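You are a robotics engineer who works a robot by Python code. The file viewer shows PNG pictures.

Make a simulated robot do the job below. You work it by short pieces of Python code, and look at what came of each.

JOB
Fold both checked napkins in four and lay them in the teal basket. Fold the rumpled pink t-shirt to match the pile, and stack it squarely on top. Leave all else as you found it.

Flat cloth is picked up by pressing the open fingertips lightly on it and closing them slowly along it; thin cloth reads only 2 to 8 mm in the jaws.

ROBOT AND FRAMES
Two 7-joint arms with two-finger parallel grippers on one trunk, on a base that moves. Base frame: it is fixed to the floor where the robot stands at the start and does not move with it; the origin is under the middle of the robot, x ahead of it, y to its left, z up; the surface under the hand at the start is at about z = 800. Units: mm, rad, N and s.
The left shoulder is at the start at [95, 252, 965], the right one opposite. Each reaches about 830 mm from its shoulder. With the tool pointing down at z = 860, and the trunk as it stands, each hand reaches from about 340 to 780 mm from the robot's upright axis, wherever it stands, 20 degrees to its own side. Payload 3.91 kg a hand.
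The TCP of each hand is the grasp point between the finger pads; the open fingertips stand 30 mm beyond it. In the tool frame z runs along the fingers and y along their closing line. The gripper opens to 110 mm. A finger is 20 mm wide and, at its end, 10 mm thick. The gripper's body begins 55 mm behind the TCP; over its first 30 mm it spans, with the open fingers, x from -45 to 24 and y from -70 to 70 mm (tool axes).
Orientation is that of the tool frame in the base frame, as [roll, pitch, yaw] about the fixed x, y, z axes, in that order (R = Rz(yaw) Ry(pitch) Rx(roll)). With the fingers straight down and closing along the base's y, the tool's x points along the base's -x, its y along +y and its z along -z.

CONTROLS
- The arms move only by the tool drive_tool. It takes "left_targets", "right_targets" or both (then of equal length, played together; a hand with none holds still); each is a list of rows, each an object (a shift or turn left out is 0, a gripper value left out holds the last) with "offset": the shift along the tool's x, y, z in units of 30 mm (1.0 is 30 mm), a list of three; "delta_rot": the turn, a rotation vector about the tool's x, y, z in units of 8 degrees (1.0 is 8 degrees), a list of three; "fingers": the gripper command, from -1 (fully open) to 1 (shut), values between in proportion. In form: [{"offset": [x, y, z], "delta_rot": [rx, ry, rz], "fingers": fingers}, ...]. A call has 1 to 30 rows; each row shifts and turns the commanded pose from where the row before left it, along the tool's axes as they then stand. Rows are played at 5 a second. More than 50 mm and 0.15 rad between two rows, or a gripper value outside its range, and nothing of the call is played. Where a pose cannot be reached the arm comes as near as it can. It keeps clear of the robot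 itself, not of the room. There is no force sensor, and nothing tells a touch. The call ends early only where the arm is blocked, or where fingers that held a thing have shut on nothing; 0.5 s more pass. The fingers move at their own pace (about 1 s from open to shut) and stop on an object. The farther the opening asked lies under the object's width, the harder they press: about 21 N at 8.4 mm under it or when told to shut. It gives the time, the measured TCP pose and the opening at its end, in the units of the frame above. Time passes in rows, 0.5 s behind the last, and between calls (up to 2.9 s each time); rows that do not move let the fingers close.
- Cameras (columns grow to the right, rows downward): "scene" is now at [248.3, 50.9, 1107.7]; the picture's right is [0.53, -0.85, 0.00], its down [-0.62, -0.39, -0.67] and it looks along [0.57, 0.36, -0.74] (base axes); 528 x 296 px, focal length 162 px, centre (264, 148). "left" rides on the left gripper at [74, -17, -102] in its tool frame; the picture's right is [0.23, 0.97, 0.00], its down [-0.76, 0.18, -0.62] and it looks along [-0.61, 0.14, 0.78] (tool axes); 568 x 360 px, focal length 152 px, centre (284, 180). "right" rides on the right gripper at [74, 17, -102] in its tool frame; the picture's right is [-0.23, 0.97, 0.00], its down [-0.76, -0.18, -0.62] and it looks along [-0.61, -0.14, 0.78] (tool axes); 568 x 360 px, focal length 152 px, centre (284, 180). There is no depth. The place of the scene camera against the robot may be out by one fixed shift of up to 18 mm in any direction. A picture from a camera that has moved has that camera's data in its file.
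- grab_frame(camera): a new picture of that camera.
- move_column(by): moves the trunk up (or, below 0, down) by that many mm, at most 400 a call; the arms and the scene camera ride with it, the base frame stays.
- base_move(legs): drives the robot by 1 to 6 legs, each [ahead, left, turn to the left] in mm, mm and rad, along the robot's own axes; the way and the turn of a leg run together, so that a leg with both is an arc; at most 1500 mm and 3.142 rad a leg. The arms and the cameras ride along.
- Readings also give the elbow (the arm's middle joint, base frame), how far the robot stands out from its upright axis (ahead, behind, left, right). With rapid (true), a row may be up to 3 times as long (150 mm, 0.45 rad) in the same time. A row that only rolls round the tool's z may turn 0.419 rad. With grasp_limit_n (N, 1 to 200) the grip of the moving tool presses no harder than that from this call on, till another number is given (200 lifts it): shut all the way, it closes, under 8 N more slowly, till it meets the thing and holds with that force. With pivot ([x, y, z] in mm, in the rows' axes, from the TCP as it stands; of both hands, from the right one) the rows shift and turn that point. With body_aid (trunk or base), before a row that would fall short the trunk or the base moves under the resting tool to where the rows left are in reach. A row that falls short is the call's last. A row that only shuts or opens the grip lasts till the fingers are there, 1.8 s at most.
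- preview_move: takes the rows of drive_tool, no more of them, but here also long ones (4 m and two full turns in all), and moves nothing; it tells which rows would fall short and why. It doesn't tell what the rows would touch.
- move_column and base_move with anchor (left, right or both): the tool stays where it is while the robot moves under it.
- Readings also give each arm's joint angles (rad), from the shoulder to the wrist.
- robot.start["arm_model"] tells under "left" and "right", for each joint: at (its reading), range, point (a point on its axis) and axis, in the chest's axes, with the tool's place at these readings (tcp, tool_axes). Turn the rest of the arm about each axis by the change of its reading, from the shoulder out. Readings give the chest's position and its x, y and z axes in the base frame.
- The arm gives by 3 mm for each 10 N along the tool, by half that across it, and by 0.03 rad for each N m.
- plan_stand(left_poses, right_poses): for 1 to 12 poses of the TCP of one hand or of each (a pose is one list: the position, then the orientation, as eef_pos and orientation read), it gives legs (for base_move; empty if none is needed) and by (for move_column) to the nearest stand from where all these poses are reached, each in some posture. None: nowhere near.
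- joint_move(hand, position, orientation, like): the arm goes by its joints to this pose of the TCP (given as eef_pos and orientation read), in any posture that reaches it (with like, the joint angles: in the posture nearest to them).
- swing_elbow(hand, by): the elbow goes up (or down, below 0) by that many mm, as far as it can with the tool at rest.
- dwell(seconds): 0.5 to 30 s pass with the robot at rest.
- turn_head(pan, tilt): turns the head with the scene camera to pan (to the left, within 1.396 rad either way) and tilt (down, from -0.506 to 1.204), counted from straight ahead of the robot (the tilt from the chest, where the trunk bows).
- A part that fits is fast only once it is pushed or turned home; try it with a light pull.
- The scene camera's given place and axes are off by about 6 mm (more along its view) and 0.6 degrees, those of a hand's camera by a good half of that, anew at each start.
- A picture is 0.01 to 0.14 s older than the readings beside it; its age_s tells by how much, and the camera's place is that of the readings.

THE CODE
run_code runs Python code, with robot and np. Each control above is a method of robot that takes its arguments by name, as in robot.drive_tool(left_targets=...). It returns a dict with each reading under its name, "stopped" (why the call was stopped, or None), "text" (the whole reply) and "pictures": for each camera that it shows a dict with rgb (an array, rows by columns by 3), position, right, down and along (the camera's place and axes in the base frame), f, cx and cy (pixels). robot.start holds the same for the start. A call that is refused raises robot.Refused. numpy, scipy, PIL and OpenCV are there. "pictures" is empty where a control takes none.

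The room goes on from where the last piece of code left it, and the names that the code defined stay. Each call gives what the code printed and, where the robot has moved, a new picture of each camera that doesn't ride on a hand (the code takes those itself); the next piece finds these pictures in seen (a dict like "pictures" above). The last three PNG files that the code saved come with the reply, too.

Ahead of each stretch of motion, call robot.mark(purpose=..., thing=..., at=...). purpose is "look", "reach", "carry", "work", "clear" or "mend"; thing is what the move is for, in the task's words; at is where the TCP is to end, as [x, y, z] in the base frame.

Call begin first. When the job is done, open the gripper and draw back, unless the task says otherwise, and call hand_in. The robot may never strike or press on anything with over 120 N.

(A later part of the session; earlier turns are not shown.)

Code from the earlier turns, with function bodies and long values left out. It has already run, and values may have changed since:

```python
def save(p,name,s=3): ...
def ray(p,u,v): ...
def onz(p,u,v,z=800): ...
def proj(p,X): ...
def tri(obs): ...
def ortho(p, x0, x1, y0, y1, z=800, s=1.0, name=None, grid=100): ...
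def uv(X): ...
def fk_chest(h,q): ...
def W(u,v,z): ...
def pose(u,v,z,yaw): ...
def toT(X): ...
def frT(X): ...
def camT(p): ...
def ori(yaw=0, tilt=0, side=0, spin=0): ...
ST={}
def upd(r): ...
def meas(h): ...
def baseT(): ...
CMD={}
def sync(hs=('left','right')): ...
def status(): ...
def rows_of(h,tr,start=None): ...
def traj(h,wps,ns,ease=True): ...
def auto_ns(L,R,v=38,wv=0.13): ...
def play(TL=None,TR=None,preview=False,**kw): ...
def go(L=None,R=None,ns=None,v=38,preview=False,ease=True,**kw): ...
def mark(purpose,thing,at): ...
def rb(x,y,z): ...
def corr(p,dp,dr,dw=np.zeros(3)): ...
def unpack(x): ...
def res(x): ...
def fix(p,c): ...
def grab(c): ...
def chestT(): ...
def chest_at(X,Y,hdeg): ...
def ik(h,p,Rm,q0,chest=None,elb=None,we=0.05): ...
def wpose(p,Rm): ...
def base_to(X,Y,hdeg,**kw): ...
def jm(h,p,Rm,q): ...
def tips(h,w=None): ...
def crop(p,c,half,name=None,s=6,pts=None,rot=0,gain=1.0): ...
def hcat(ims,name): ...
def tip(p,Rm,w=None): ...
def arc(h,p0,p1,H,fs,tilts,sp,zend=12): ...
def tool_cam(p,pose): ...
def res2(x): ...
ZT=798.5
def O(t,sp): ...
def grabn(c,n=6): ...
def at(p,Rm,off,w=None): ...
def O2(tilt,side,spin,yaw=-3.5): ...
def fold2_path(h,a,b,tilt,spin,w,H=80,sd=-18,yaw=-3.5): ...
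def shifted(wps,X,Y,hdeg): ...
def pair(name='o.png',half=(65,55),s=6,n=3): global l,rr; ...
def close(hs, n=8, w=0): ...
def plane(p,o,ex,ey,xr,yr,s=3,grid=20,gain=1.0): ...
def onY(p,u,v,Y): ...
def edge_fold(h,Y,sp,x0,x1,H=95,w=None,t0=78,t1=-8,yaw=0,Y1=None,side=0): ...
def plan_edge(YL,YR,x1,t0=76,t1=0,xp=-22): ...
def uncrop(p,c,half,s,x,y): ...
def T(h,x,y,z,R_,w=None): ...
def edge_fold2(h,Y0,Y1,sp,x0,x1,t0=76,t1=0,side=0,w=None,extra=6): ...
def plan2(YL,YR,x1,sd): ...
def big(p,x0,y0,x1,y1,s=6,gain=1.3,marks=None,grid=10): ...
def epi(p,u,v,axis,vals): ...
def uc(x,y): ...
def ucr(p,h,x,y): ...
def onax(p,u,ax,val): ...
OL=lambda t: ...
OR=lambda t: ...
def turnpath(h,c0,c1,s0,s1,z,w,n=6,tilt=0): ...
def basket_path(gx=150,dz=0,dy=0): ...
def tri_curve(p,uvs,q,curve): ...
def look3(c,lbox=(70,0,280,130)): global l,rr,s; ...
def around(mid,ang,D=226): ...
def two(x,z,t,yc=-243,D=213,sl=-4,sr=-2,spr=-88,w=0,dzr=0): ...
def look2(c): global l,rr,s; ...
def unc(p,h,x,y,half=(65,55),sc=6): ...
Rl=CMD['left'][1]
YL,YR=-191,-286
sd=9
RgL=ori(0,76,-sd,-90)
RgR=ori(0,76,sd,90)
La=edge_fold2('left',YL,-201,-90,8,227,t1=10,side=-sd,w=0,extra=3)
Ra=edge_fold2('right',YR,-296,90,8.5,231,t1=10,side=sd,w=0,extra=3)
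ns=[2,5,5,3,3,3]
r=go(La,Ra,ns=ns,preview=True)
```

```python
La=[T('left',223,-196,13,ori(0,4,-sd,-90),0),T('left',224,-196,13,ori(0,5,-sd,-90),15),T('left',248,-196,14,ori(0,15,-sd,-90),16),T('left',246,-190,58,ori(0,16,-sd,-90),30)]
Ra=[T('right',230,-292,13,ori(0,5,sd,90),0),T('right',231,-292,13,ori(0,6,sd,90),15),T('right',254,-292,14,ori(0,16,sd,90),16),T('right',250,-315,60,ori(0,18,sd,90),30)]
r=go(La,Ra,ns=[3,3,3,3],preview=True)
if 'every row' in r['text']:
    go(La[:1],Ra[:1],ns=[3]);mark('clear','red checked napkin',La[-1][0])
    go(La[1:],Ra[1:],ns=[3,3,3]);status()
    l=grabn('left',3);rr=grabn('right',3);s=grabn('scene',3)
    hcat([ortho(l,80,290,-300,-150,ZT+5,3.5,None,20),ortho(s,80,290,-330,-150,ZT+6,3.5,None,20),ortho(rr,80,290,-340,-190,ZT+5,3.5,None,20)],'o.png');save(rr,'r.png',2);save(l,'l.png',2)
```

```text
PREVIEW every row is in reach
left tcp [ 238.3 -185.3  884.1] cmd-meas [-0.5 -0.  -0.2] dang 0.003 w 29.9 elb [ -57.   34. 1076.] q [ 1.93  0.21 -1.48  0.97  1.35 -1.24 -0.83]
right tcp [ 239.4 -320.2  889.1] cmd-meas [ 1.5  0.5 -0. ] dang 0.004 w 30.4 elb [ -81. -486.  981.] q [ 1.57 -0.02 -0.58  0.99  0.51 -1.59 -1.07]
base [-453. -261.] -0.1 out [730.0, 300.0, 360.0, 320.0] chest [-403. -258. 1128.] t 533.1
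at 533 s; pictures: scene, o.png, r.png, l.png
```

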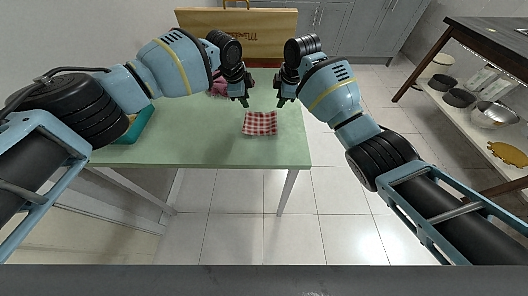

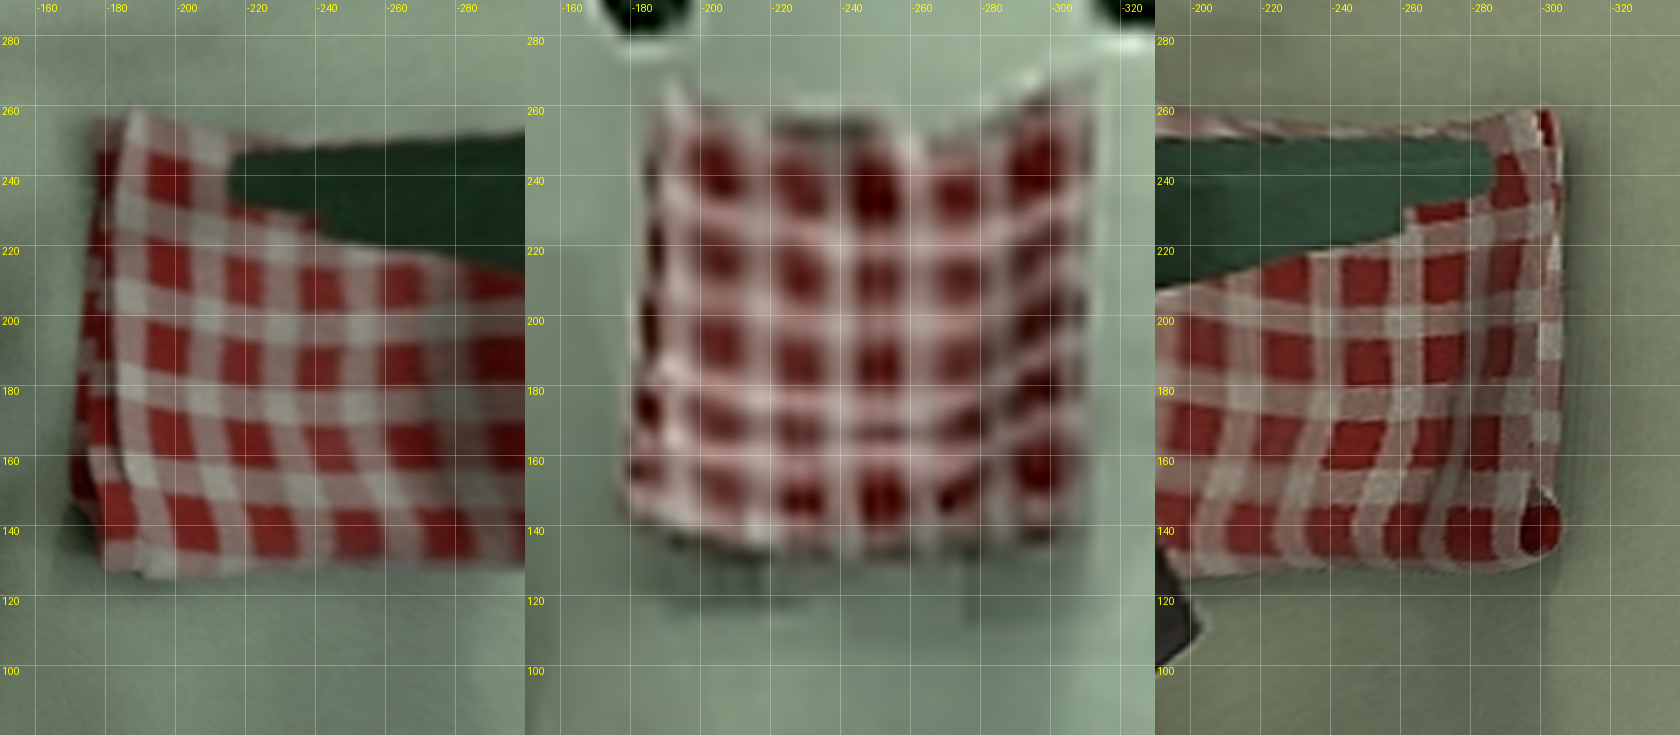

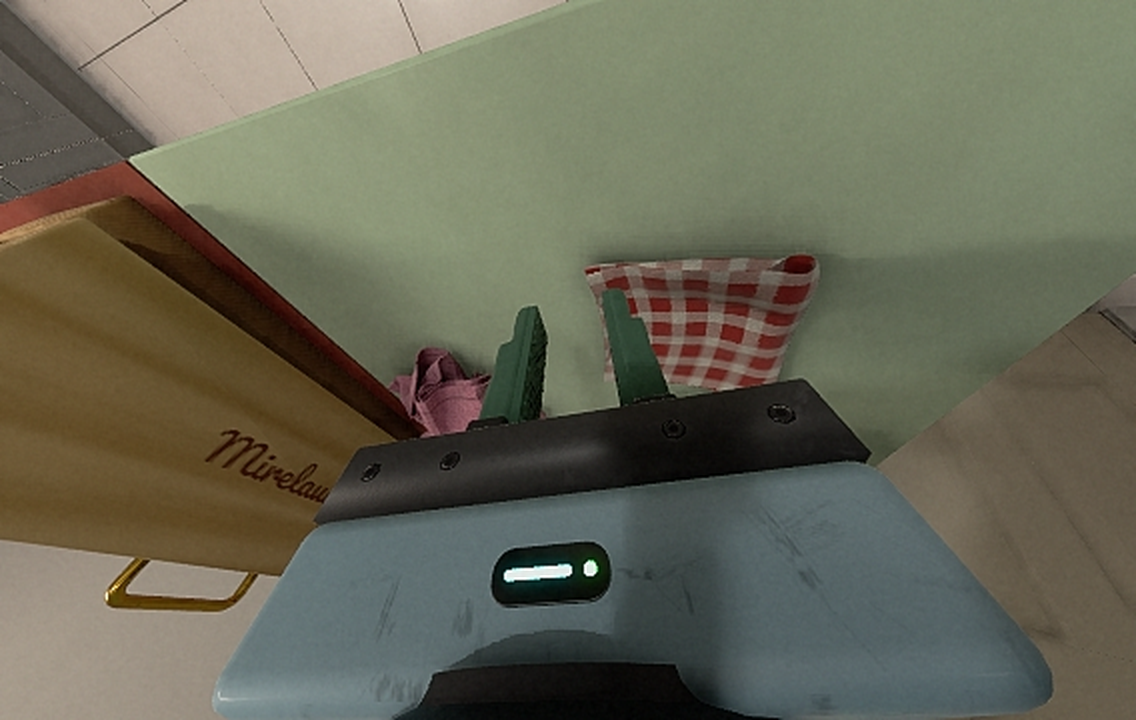

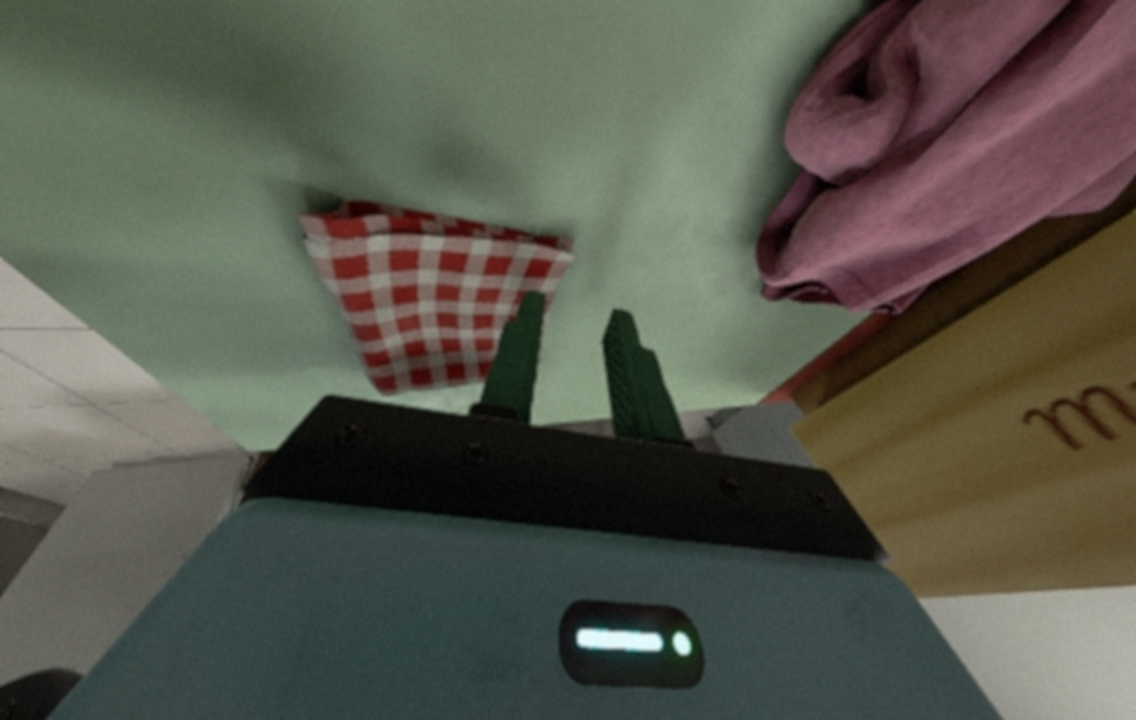

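```python
La=[T('left',222,-205,60,ori(0,13,-5,-130),55),T('left',201,-239,32,ori(0,9,0,-180),72),T('left',201,-239,-1,ori(0,8,0,-180),72)]
Ra=[T('right',190,-420,90,ori(0,18,9,90),40),T('right',130,-490,110,ori(0,22,5,90),50),(None,)]
Lb=[T('left',170,-232,-1.5,ori(0,0,0,-176),72)]+turnpath('left',np.array([170,-232]),np.array([66,-180]),-176,0,-1.5,72)
r=go(La,Ra,ns=[6,7,4],preview=True);r2=go(La+Lb,None,ns=[6,7,4]+[3]+[4]*6,preview=True)
if 'every row' in r['text'] and 'every row' in r2['text']:
    mark('reach','red checked napkin',La[-1][0]);go(La,Ra,ns=[6,7,4])
    mark('work','red checked napkin',Lb[-1][0]);go(Lb,None,ns=[3]+[4]*6);status()
    l=grabn('left',3);s=grabn('scene',3)
    hcat([ortho(l,-60,200,-310,-50,ZT+3,2.5,None,20),ortho(s,-60,200,-310,-50,ZT+3,2.5,None,20)],'o.png');save(l,'l.png',2)
```

```text
PREVIEW every row is in reach
PREVIEW every row is in reach
left tcp [  66.2 -180.8  828.8] cmd-meas [-0.2  0.8 -2.9] dang 0.008 w 72.2 elb [ -77.   92. 1039.] q [ 1.81  0.38 -1.52  1.57  1.33 -1.53  1.18]
right tcp [ 117.4 -492.7  938.9] cmd-meas [ 1.4  0.1 -0.3] dang 0.003 w 50.4 elb [-152. -693.  964.] q [ 1.4   0.64 -0.65  1.86  0.9  -1.79 -0.83]
base [-453. -261.] -0.1 out [610.0, 300.0, 420.0, 510.0] chest [-403. -258. 1128.] t 543.7
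at 544 s; pictures: scene, o.png, l.png
```

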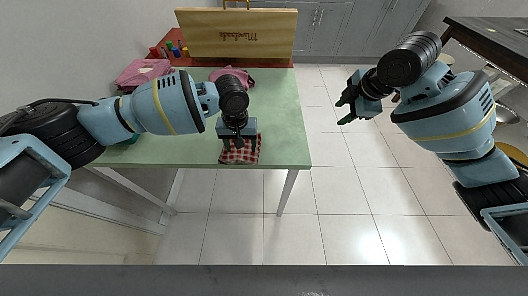

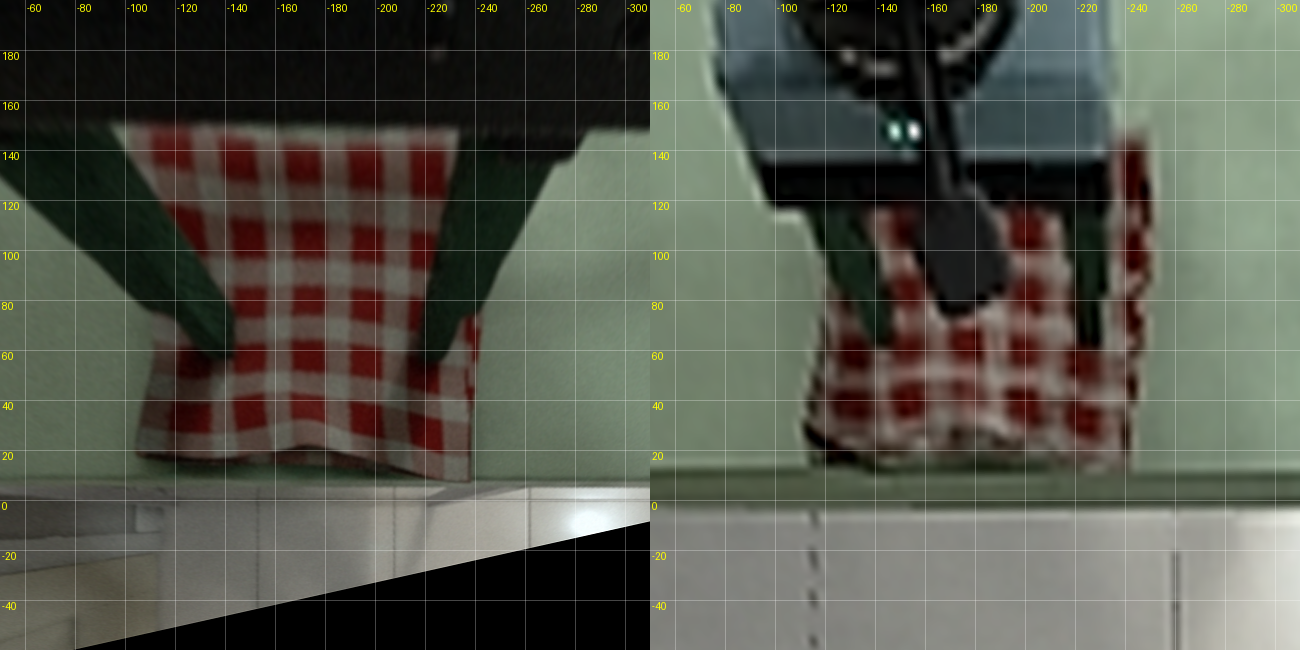

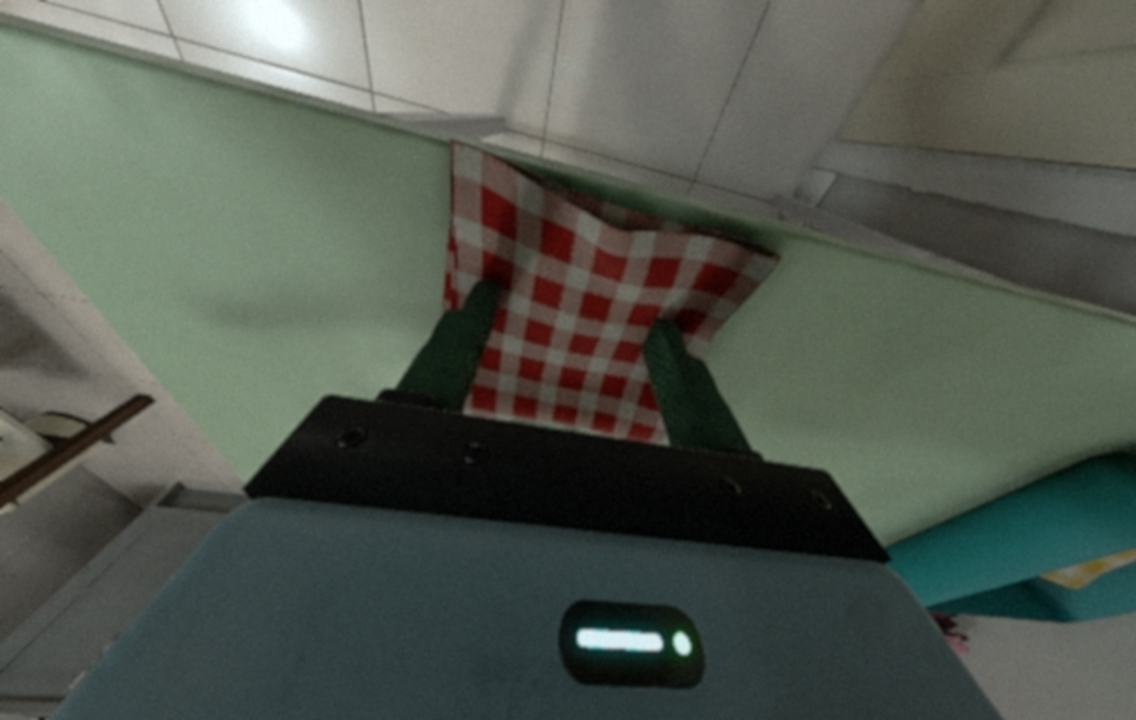

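```python
Rg=ori(0,76,0,-90);Yg=-195
La=[T('left',41,-180,-1.5,ori(0,0,0,2),72),T('left',38,-181,30,ori(0,3,0,-3),70),T('left',-5,-188,48,ori(0,35,0,-50),62),tip([-28,Yg,807],ori(0,70,0,-88),56),tip([-22,Yg,797],Rg,56)]
r=go(La,None,ns=[4,2,7,6,2],preview=True)
if 'every row' in r['text']:
    go(La[:1],None,ns=[4]);mark('reach','red checked napkin',La[-1][0])
    go(La[1:],None,ns=[2,7,6,2]);status()
    l=grabn('left',3);s=grabn('scene',3);hcat([crop(l,tips('left').mean(0),(80,70),gain=1.3,s=6),ortho(s,-60,200,-310,-50,ZT+3,2.5,None,20)],'o.png')
```

```text
PREVIEW every row is in reach
left tcp [ -51.2 -195.1  804.7] cmd-meas [ 0.1  0.1 -0.4] dang 0.002 w 57.4 elb [-315.  101.  809.] q [ 0.69  0.41 -1.25  2.14 -0.96 -1.4  -0.28]
right tcp [ 117.8 -492.7  938.6] cmd-meas [1.  0.1 0. ] dang 0.003 w 50.4 elb [-151. -692.  963.] q [ 1.4   0.64 -0.65  1.86  0.9  -1.79 -0.83]
base [-453. -261.] -0.1 out [620.0, 300.0, 430.0, 510.0] chest [-403. -258. 1127.] t 551.0
at 551 s; pictures: scene, o.png
```

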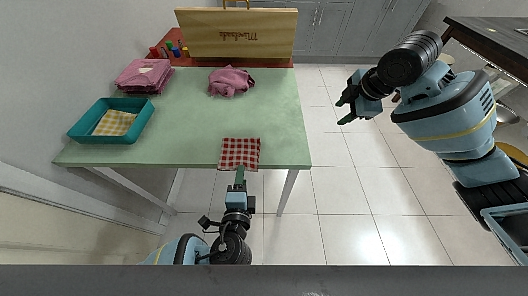

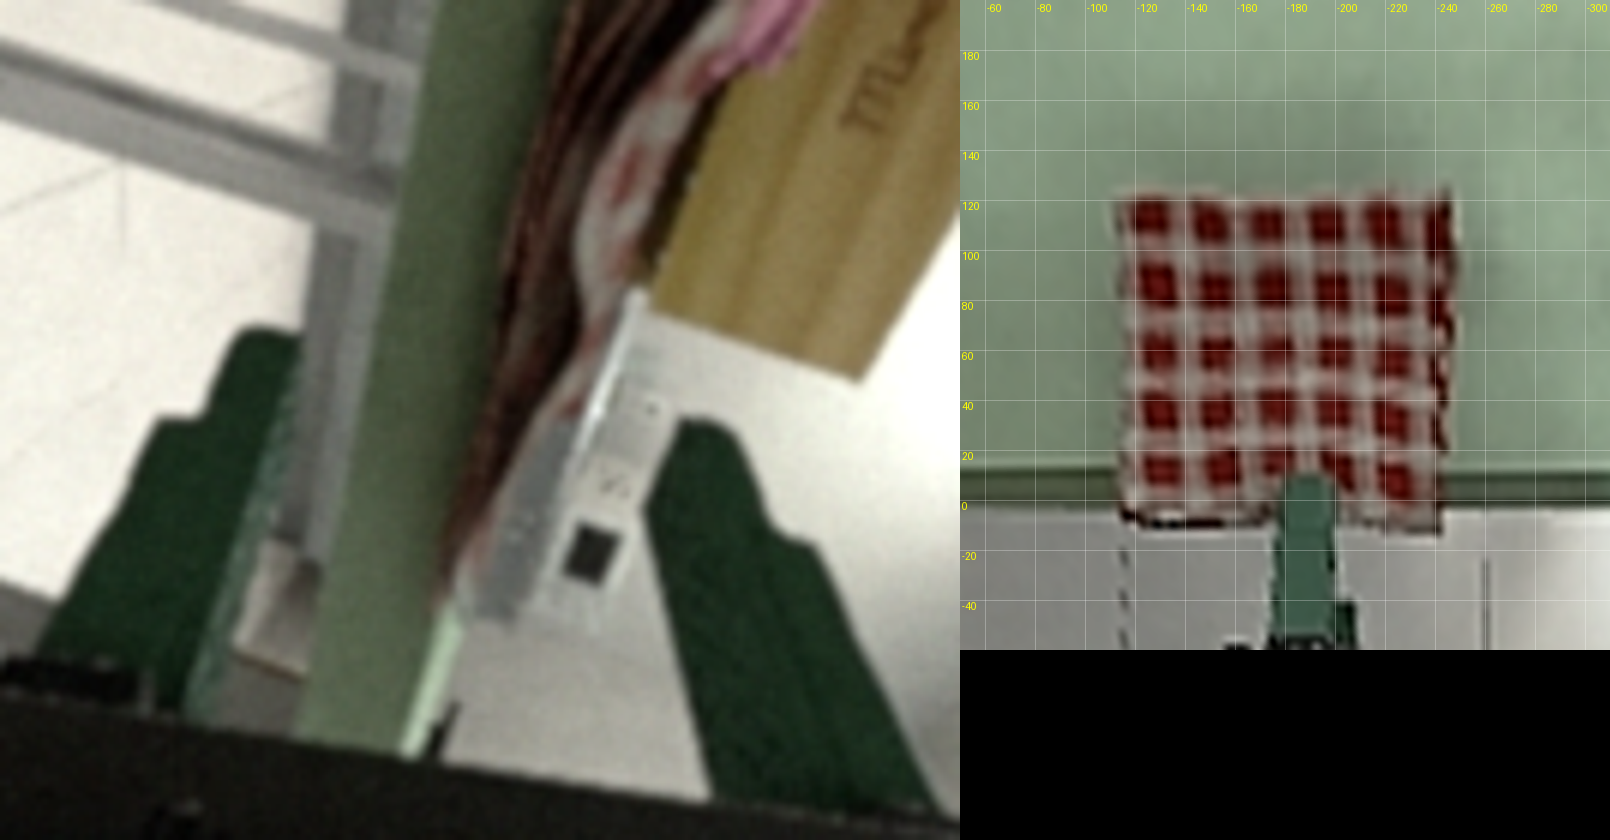

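```python
go([tip([11,Yg,797.5],Rg,52),tip([9,Yg,799.5],Rg,18),tip([8,Yg,800],Rg,0),tip([8,Yg,800.3],Rg,0)],None,ns=[3,4,3,3],ease=False);status()
l=grabn('left',3);I0=crop(l,tips('left').mean(0),(60,60),gain=1.3,s=5)
if 2.4<ST['left_grip_width']<5:
    La=[T('left',18,Yg+2,40,ori(0,62,0,-90),0),T('left',50,Yg+10,92,ori(0,38,0,-90),0),T('left',95,Yg+40,152,ori(0,12,0,-90),0)]
    mark('carry','red checked napkin',T('left',134,268,25,ori(0,24,0,-90))[0])
    go(La,None,ns=[3,4,5]);status()
l=grabn('left',3);s=grabn('scene',3)
hcat([I0,crop(l,tips('left').mean(0),(70,70),gain=1.3,s=4),crop(s,[95,-140,890],(40,40),s=7)],'o.png')
```

```text
left tcp [ -21.  -194.9  808. ] cmd-meas [-0.1 -0.1 -0.4] dang 0.004 w 3.4 elb [-299.   96.  812.] q [ 0.74  0.39 -1.2   2.1  -0.89 -1.36 -0.3 ]
right tcp [ 117.8 -492.8  938.5] cmd-meas [1.  0.2 0.1] dang 0.003 w 50.4 elb [-151. -692.  963.] q [ 1.4   0.64 -0.65  1.86  0.9  -1.79 -0.83]
base [-453. -261.] -0.1 out [620.0, 300.0, 420.0, 510.0] chest [-403. -258. 1127.] t 555.3
left tcp [  88.6 -155.   979.9] cmd-meas [ 0.2  0.  -1.2] dang 0.002 w 3.2 elb [ -80.   83. 1019.] q [ 1.7   0.34 -0.93  1.72  1.04 -2.01 -0.49]
right tcp [ 117.8 -492.6  939.1] cmd-meas [ 1.   0.  -0.5] dang 0.003 w 50.4 elb [-151. -692.  964.] q [ 1.4   0.64 -0.65  1.86  0.9  -1.79 -0.83]
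base [-453. -261.] -0.1 out [620.0, 300.0, 420.0, 510.0] chest [-403. -258. 1128.] t 558.3
at 559 s; pictures: scene, o.png
```

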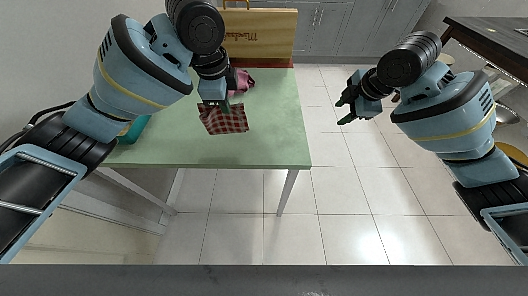

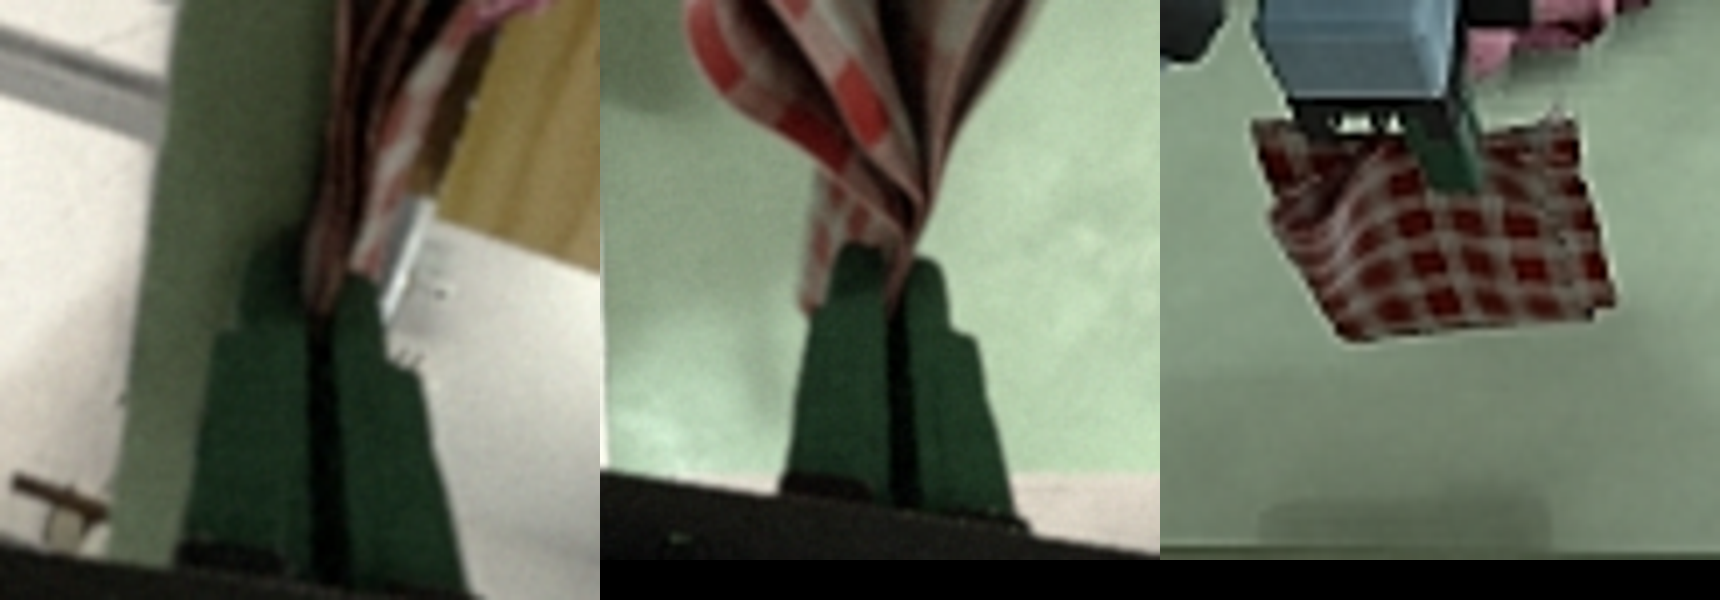

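```python
gy=266
A_=[T('left',160,20,190,ori(0,16,0,-90),0),T('left',215,210,200,ori(0,20,3,-90),0),T('left',236,gy,165,ori(0,20,2,-90),0)]
B_=[T('left',236,gy,130,ori(0,18,0,-90),0),T('left',220,gy,108,ori(0,15,0,-90),0),T('left',197,gy,85,ori(0,14,0,-90),0),T('left',175,gy,63,ori(0,17,0,-90),0),T('left',153,gy,42,ori(0,22,0,-90),0),T('left',134,gy,25,ori(0,22,0,-90),0)]
r=go(A_+B_,None,ns=[6,6,3,2,2,2,2,2,2],preview=True)
if 'every row' in r['text']:
    go(A_,None,ns=[6,6,3]);status()
    l=grabn('left',3);s=grabn('scene',3);save(l,'l.png',2);crop(s,[190,280,880],(50,45),'o.png',s=8,gain=1.2)
```

```text
PREVIEW every row is in reach
left tcp [225.8 265.  990.4] cmd-meas [-0.1 -0.   0.2] dang 0.006 w 3.2 elb [-139.  218. 1100.] q [ 1.93  0.81 -1.03  0.84  1.18 -1.47 -1.61]
right tcp [ 117.9 -492.9  938.6] cmd-meas [0.9 0.2 0. ] dang 0.003 w 50.4 elb [-151. -692.  964.] q [ 1.4   0.64 -0.65  1.86  0.9  -1.79 -0.83]
base [-453. -261.] -0.1 out [710.0, 300.0, 620.0, 510.0] chest [-403. -258. 1128.] t 563.1
at 564 s; pictures: scene, l.png, o.png
```

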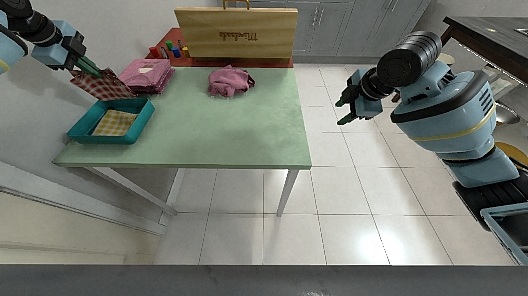

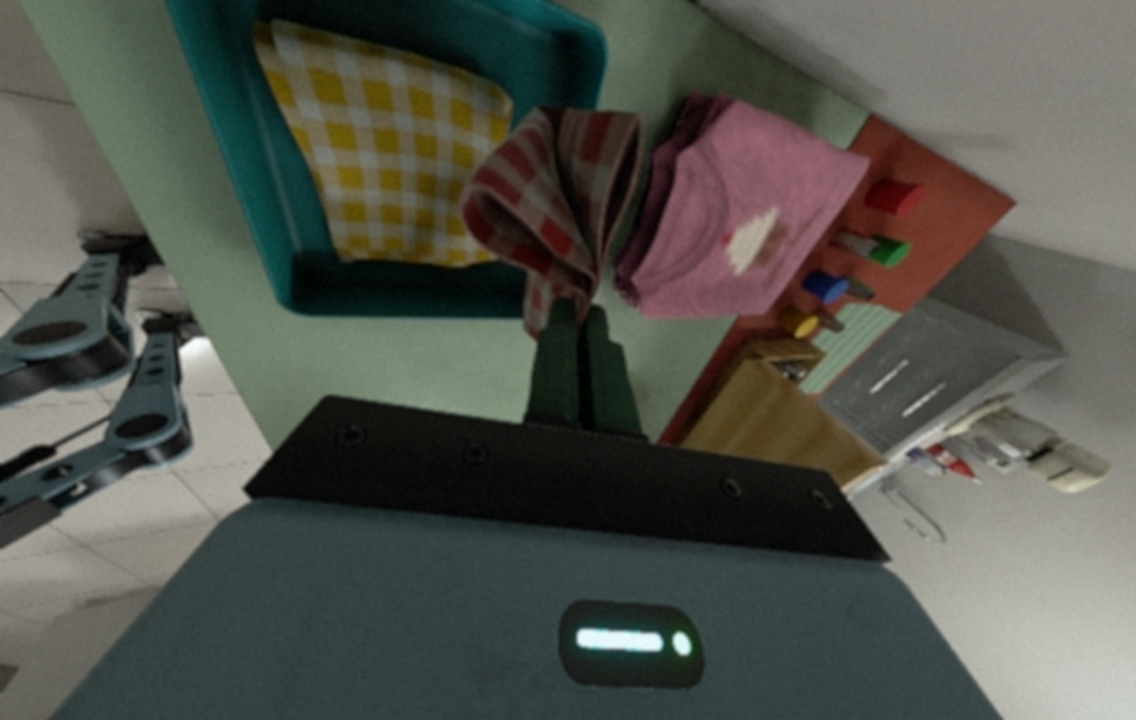

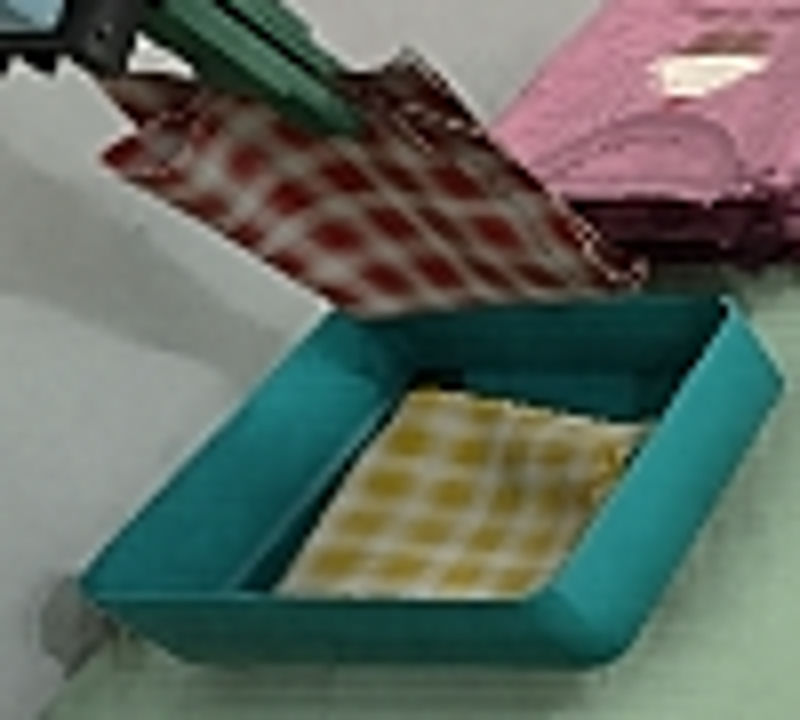

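```python
lpile1=grabn('left',8);spile1=grabn('scene',8)
u=uncrop(s,[190,280,880],(50,45),8,635,280);print(u)
X,e=tri([(s,*u),(l,265,167)]);print(X-[0,0,ZT],e)
for z in(45,52,60):print(onz(s,*u,ZT+z).round(),onz(s,*uncrop(s,[190,280,880],(50,45),8,355,318),ZT+z).round(),onz(l,265,167,ZT+z).round())
```

```text
(136.375, 96.0)
[244.55252421 202.73290995  85.88316319] [array([-0.1,  0.2]), array([0.3, 0.3])]
[300. 254. 844.] [268. 375. 844.] [259. 176. 844.]
[291. 245. 850.] [259. 365. 850.] [256. 180. 850.]
[280. 235. 858.] [249. 352. 858.] [253. 186. 858.]
at 564 s; pictures: none, as the robot has not moved
```

```python
B1=[T('left',218,gy-3,164,ori(0,10,3,-92),0),T('left',216,gy-3,132,ori(0,10,2,-92),0)]
r=go(B1,None,ns=[3,3],preview=True)
if 'every row' in r['text']:
    go(B1,None,ns=[3,3]);status()
    l=grabn('left',3);s=grabn('scene',3);hcat([crop(l,tips('left').mean(0),(150,120),s=3,gain=1.5),crop(s,[190,280,860],(50,45),s=8,gain=1.2)],'o.png')
```

```text
PREVIEW every row is in reach
left tcp [211.3 262.  958.9] cmd-meas [-0.5 -0.1  0. ] dang 0.003 w 3.2 elb [-121.  197. 1100.] q [ 1.94  0.73 -1.07  0.69  1.16 -1.58 -1.7 ]
right tcp [ 117.8 -492.6  938.6] cmd-meas [1. 0. 0.] dang 0.003 w 50.4 elb [-151. -692.  964.] q [ 1.4   0.64 -0.65  1.86  0.9  -1.79 -0.83]
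base [-453. -261.] -0.1 out [710.0, 300.0, 620.0, 510.0] chest [-403. -258. 1128.] t 565.2
at 566 s; pictures: scene, o.png
```

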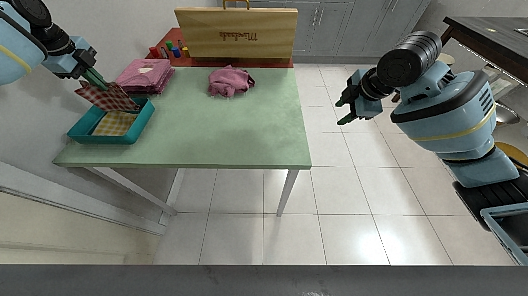

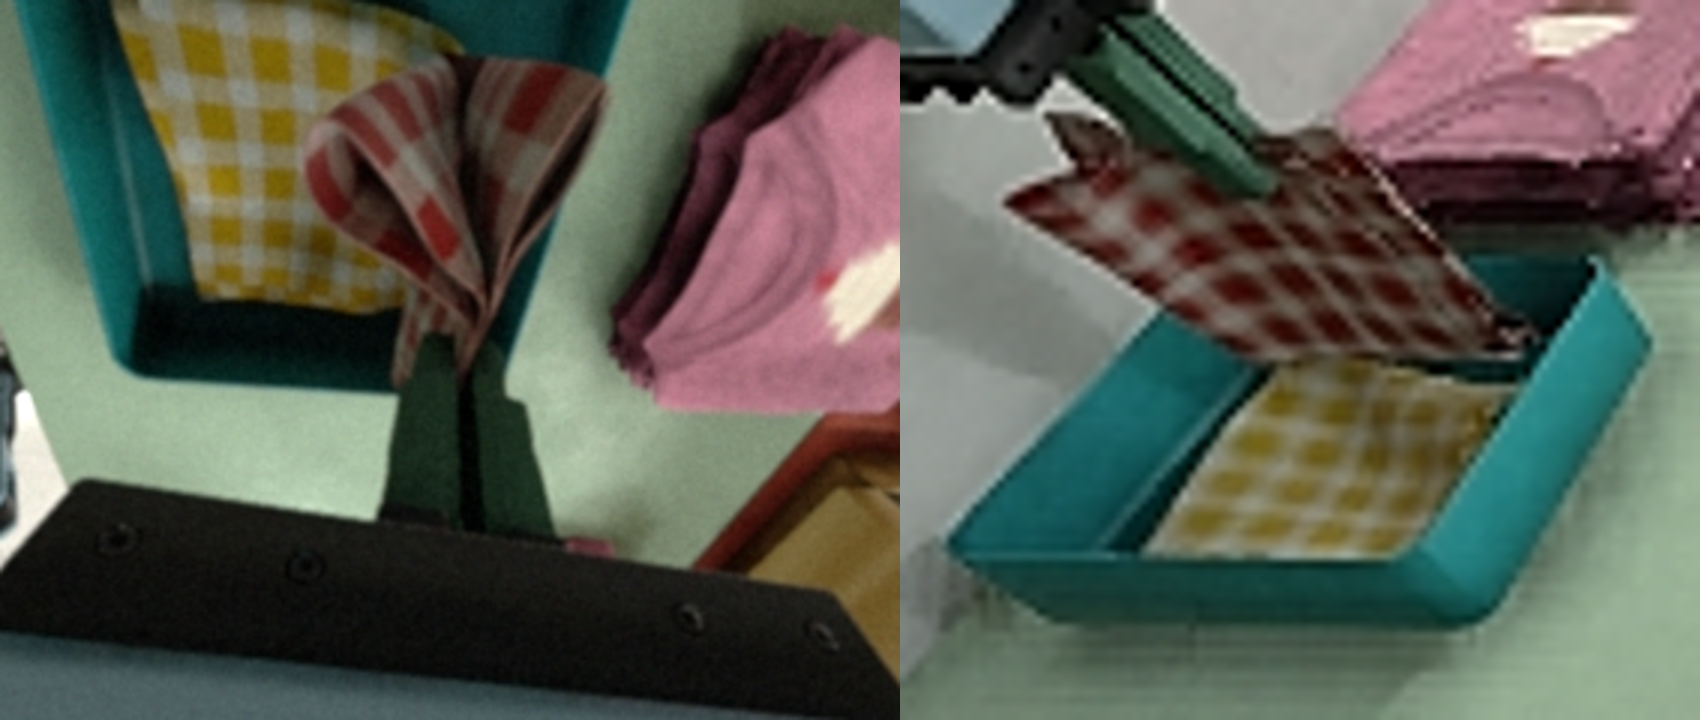

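```python
gy2=gy-3
B2=[T('left',202,gy2,112,ori(0,12,1,-91),0),T('left',180,gy2,88,ori(0,17,0,-90),0),T('left',159,gy2,62,ori(0,22,0,-90),0),T('left',143,gy2,38,ori(0,25,0,-90),0),T('left',135,gy2,25,ori(0,24,0,-90),0)]
go(B2,None,ns=[2,2,2,2,2]);status()
l=grabn('left',3);s=grabn('scene',3);hcat([crop(l,tips('left').mean(0),(150,120),s=3,gain=1.5),crop(s,[190,280,860],(50,45),s=8,gain=1.2)],'o.png')
```

```text
left tcp [122.9 262.7 849.8] cmd-meas [-0.1  0.3  0. ] dang 0.001 w 3.2 elb [-261.  294. 1042.] q [ 1.4   1.19 -0.96  1.46  1.25 -1.12 -1.35]
right tcp [ 117.8 -492.7  938.6] cmd-meas [1.  0.1 0. ] dang 0.003 w 50.4 elb [-151. -692.  964.] q [ 1.4   0.64 -0.65  1.86  0.9  -1.79 -0.83]
base [-453. -261.] -0.1 out [620.0, 300.0, 620.0, 510.0] chest [-403. -258. 1128.] t 568.2
at 568 s; pictures: scene, o.png
```

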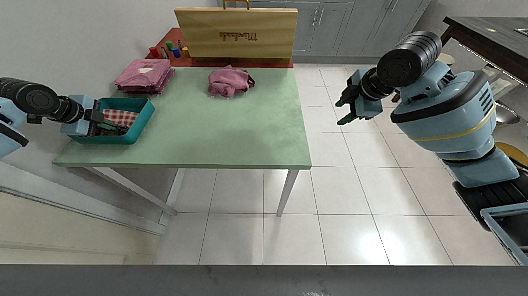

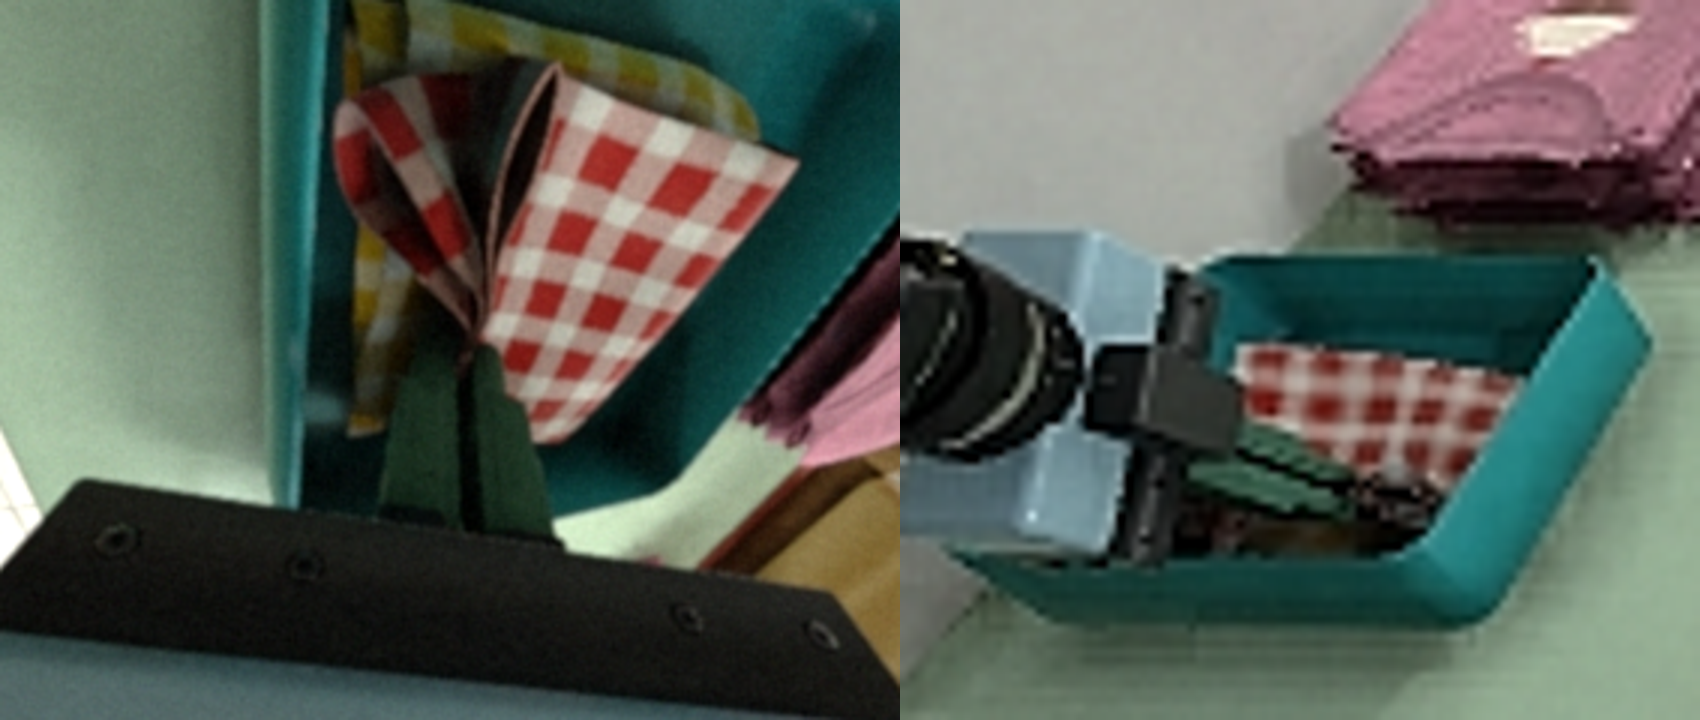

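```python
B3=[T('left',133,gy2,26,ori(0,20,0,-90),17),T('left',120,gy2,32,ori(0,8,2,-90),18),T('left',114,gy2-4,58,ori(0,6,4,-90),18),T('left',125,gy2-30,120,ori(0,6,6,-90),30)]
mark('clear','red checked napkin',B3[-1][0])
go(B3,None,ns=[3,3,2,3]);status()
l=grabn('left',4);s=grabn('scene',3)
hcat([ortho(l,60,300,170,400,ZT+20,3,None,20),crop(s,[170,290,850],(50,45),s=7,gain=1.2)],'o.png');save(l,'l.png',2)
```

```text
left tcp [121.6 229.5 947.8] cmd-meas [ 0.3  0.3 -0.7] dang 0.006 w 30.0 elb [-195.  264. 1072.] q [ 1.75  1.02 -1.02  1.37  1.22 -1.73 -1.32]
right tcp [ 117.8 -492.7  938.5] cmd-meas [1.  0.1 0.1] dang 0.003 w 50.4 elb [-151. -692.  964.] q [ 1.4   0.64 -0.65  1.86  0.9  -1.79 -0.83]
base [-453. -261.] -0.1 out [630.0, 300.0, 600.0, 510.0] chest [-403. -258. 1128.] t 570.9
at 571 s; pictures: scene, o.png, l.png
```

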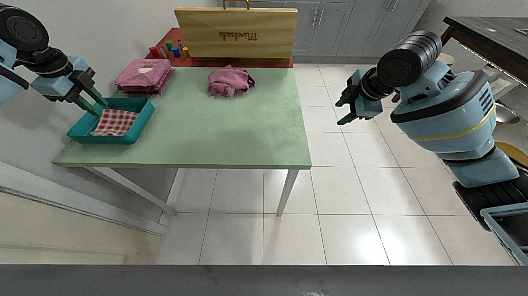

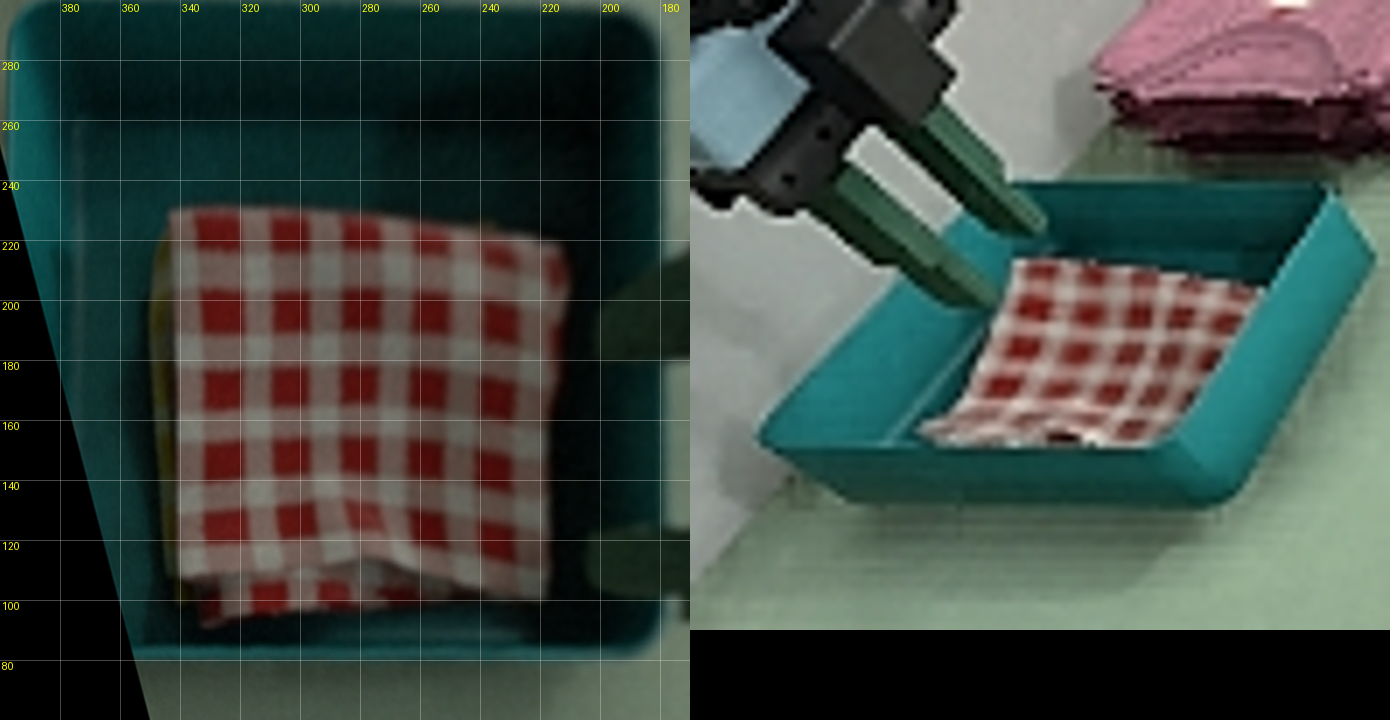

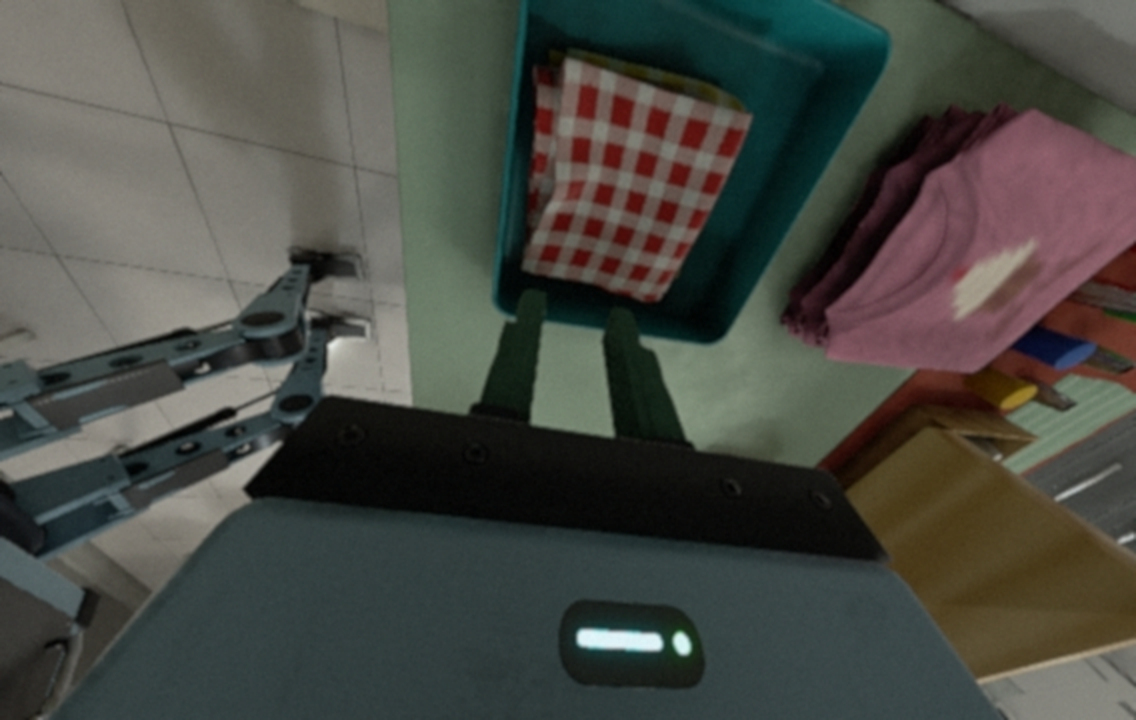

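```python
lpile2=grabn('left',8);spile2=grabn('scene',8)
big(lpile1,295,35,450,170,s=8,gain=1.5).save('a.png')
big(lpile2,380,45,568,200,s=7,gain=1.5).save('b.png')
big(spile2,105,50,185,105,s=14,gain=1.2,grid=5).save('c.png')
```

```text
at 571 s; pictures: a.png, b.png, c.png
```

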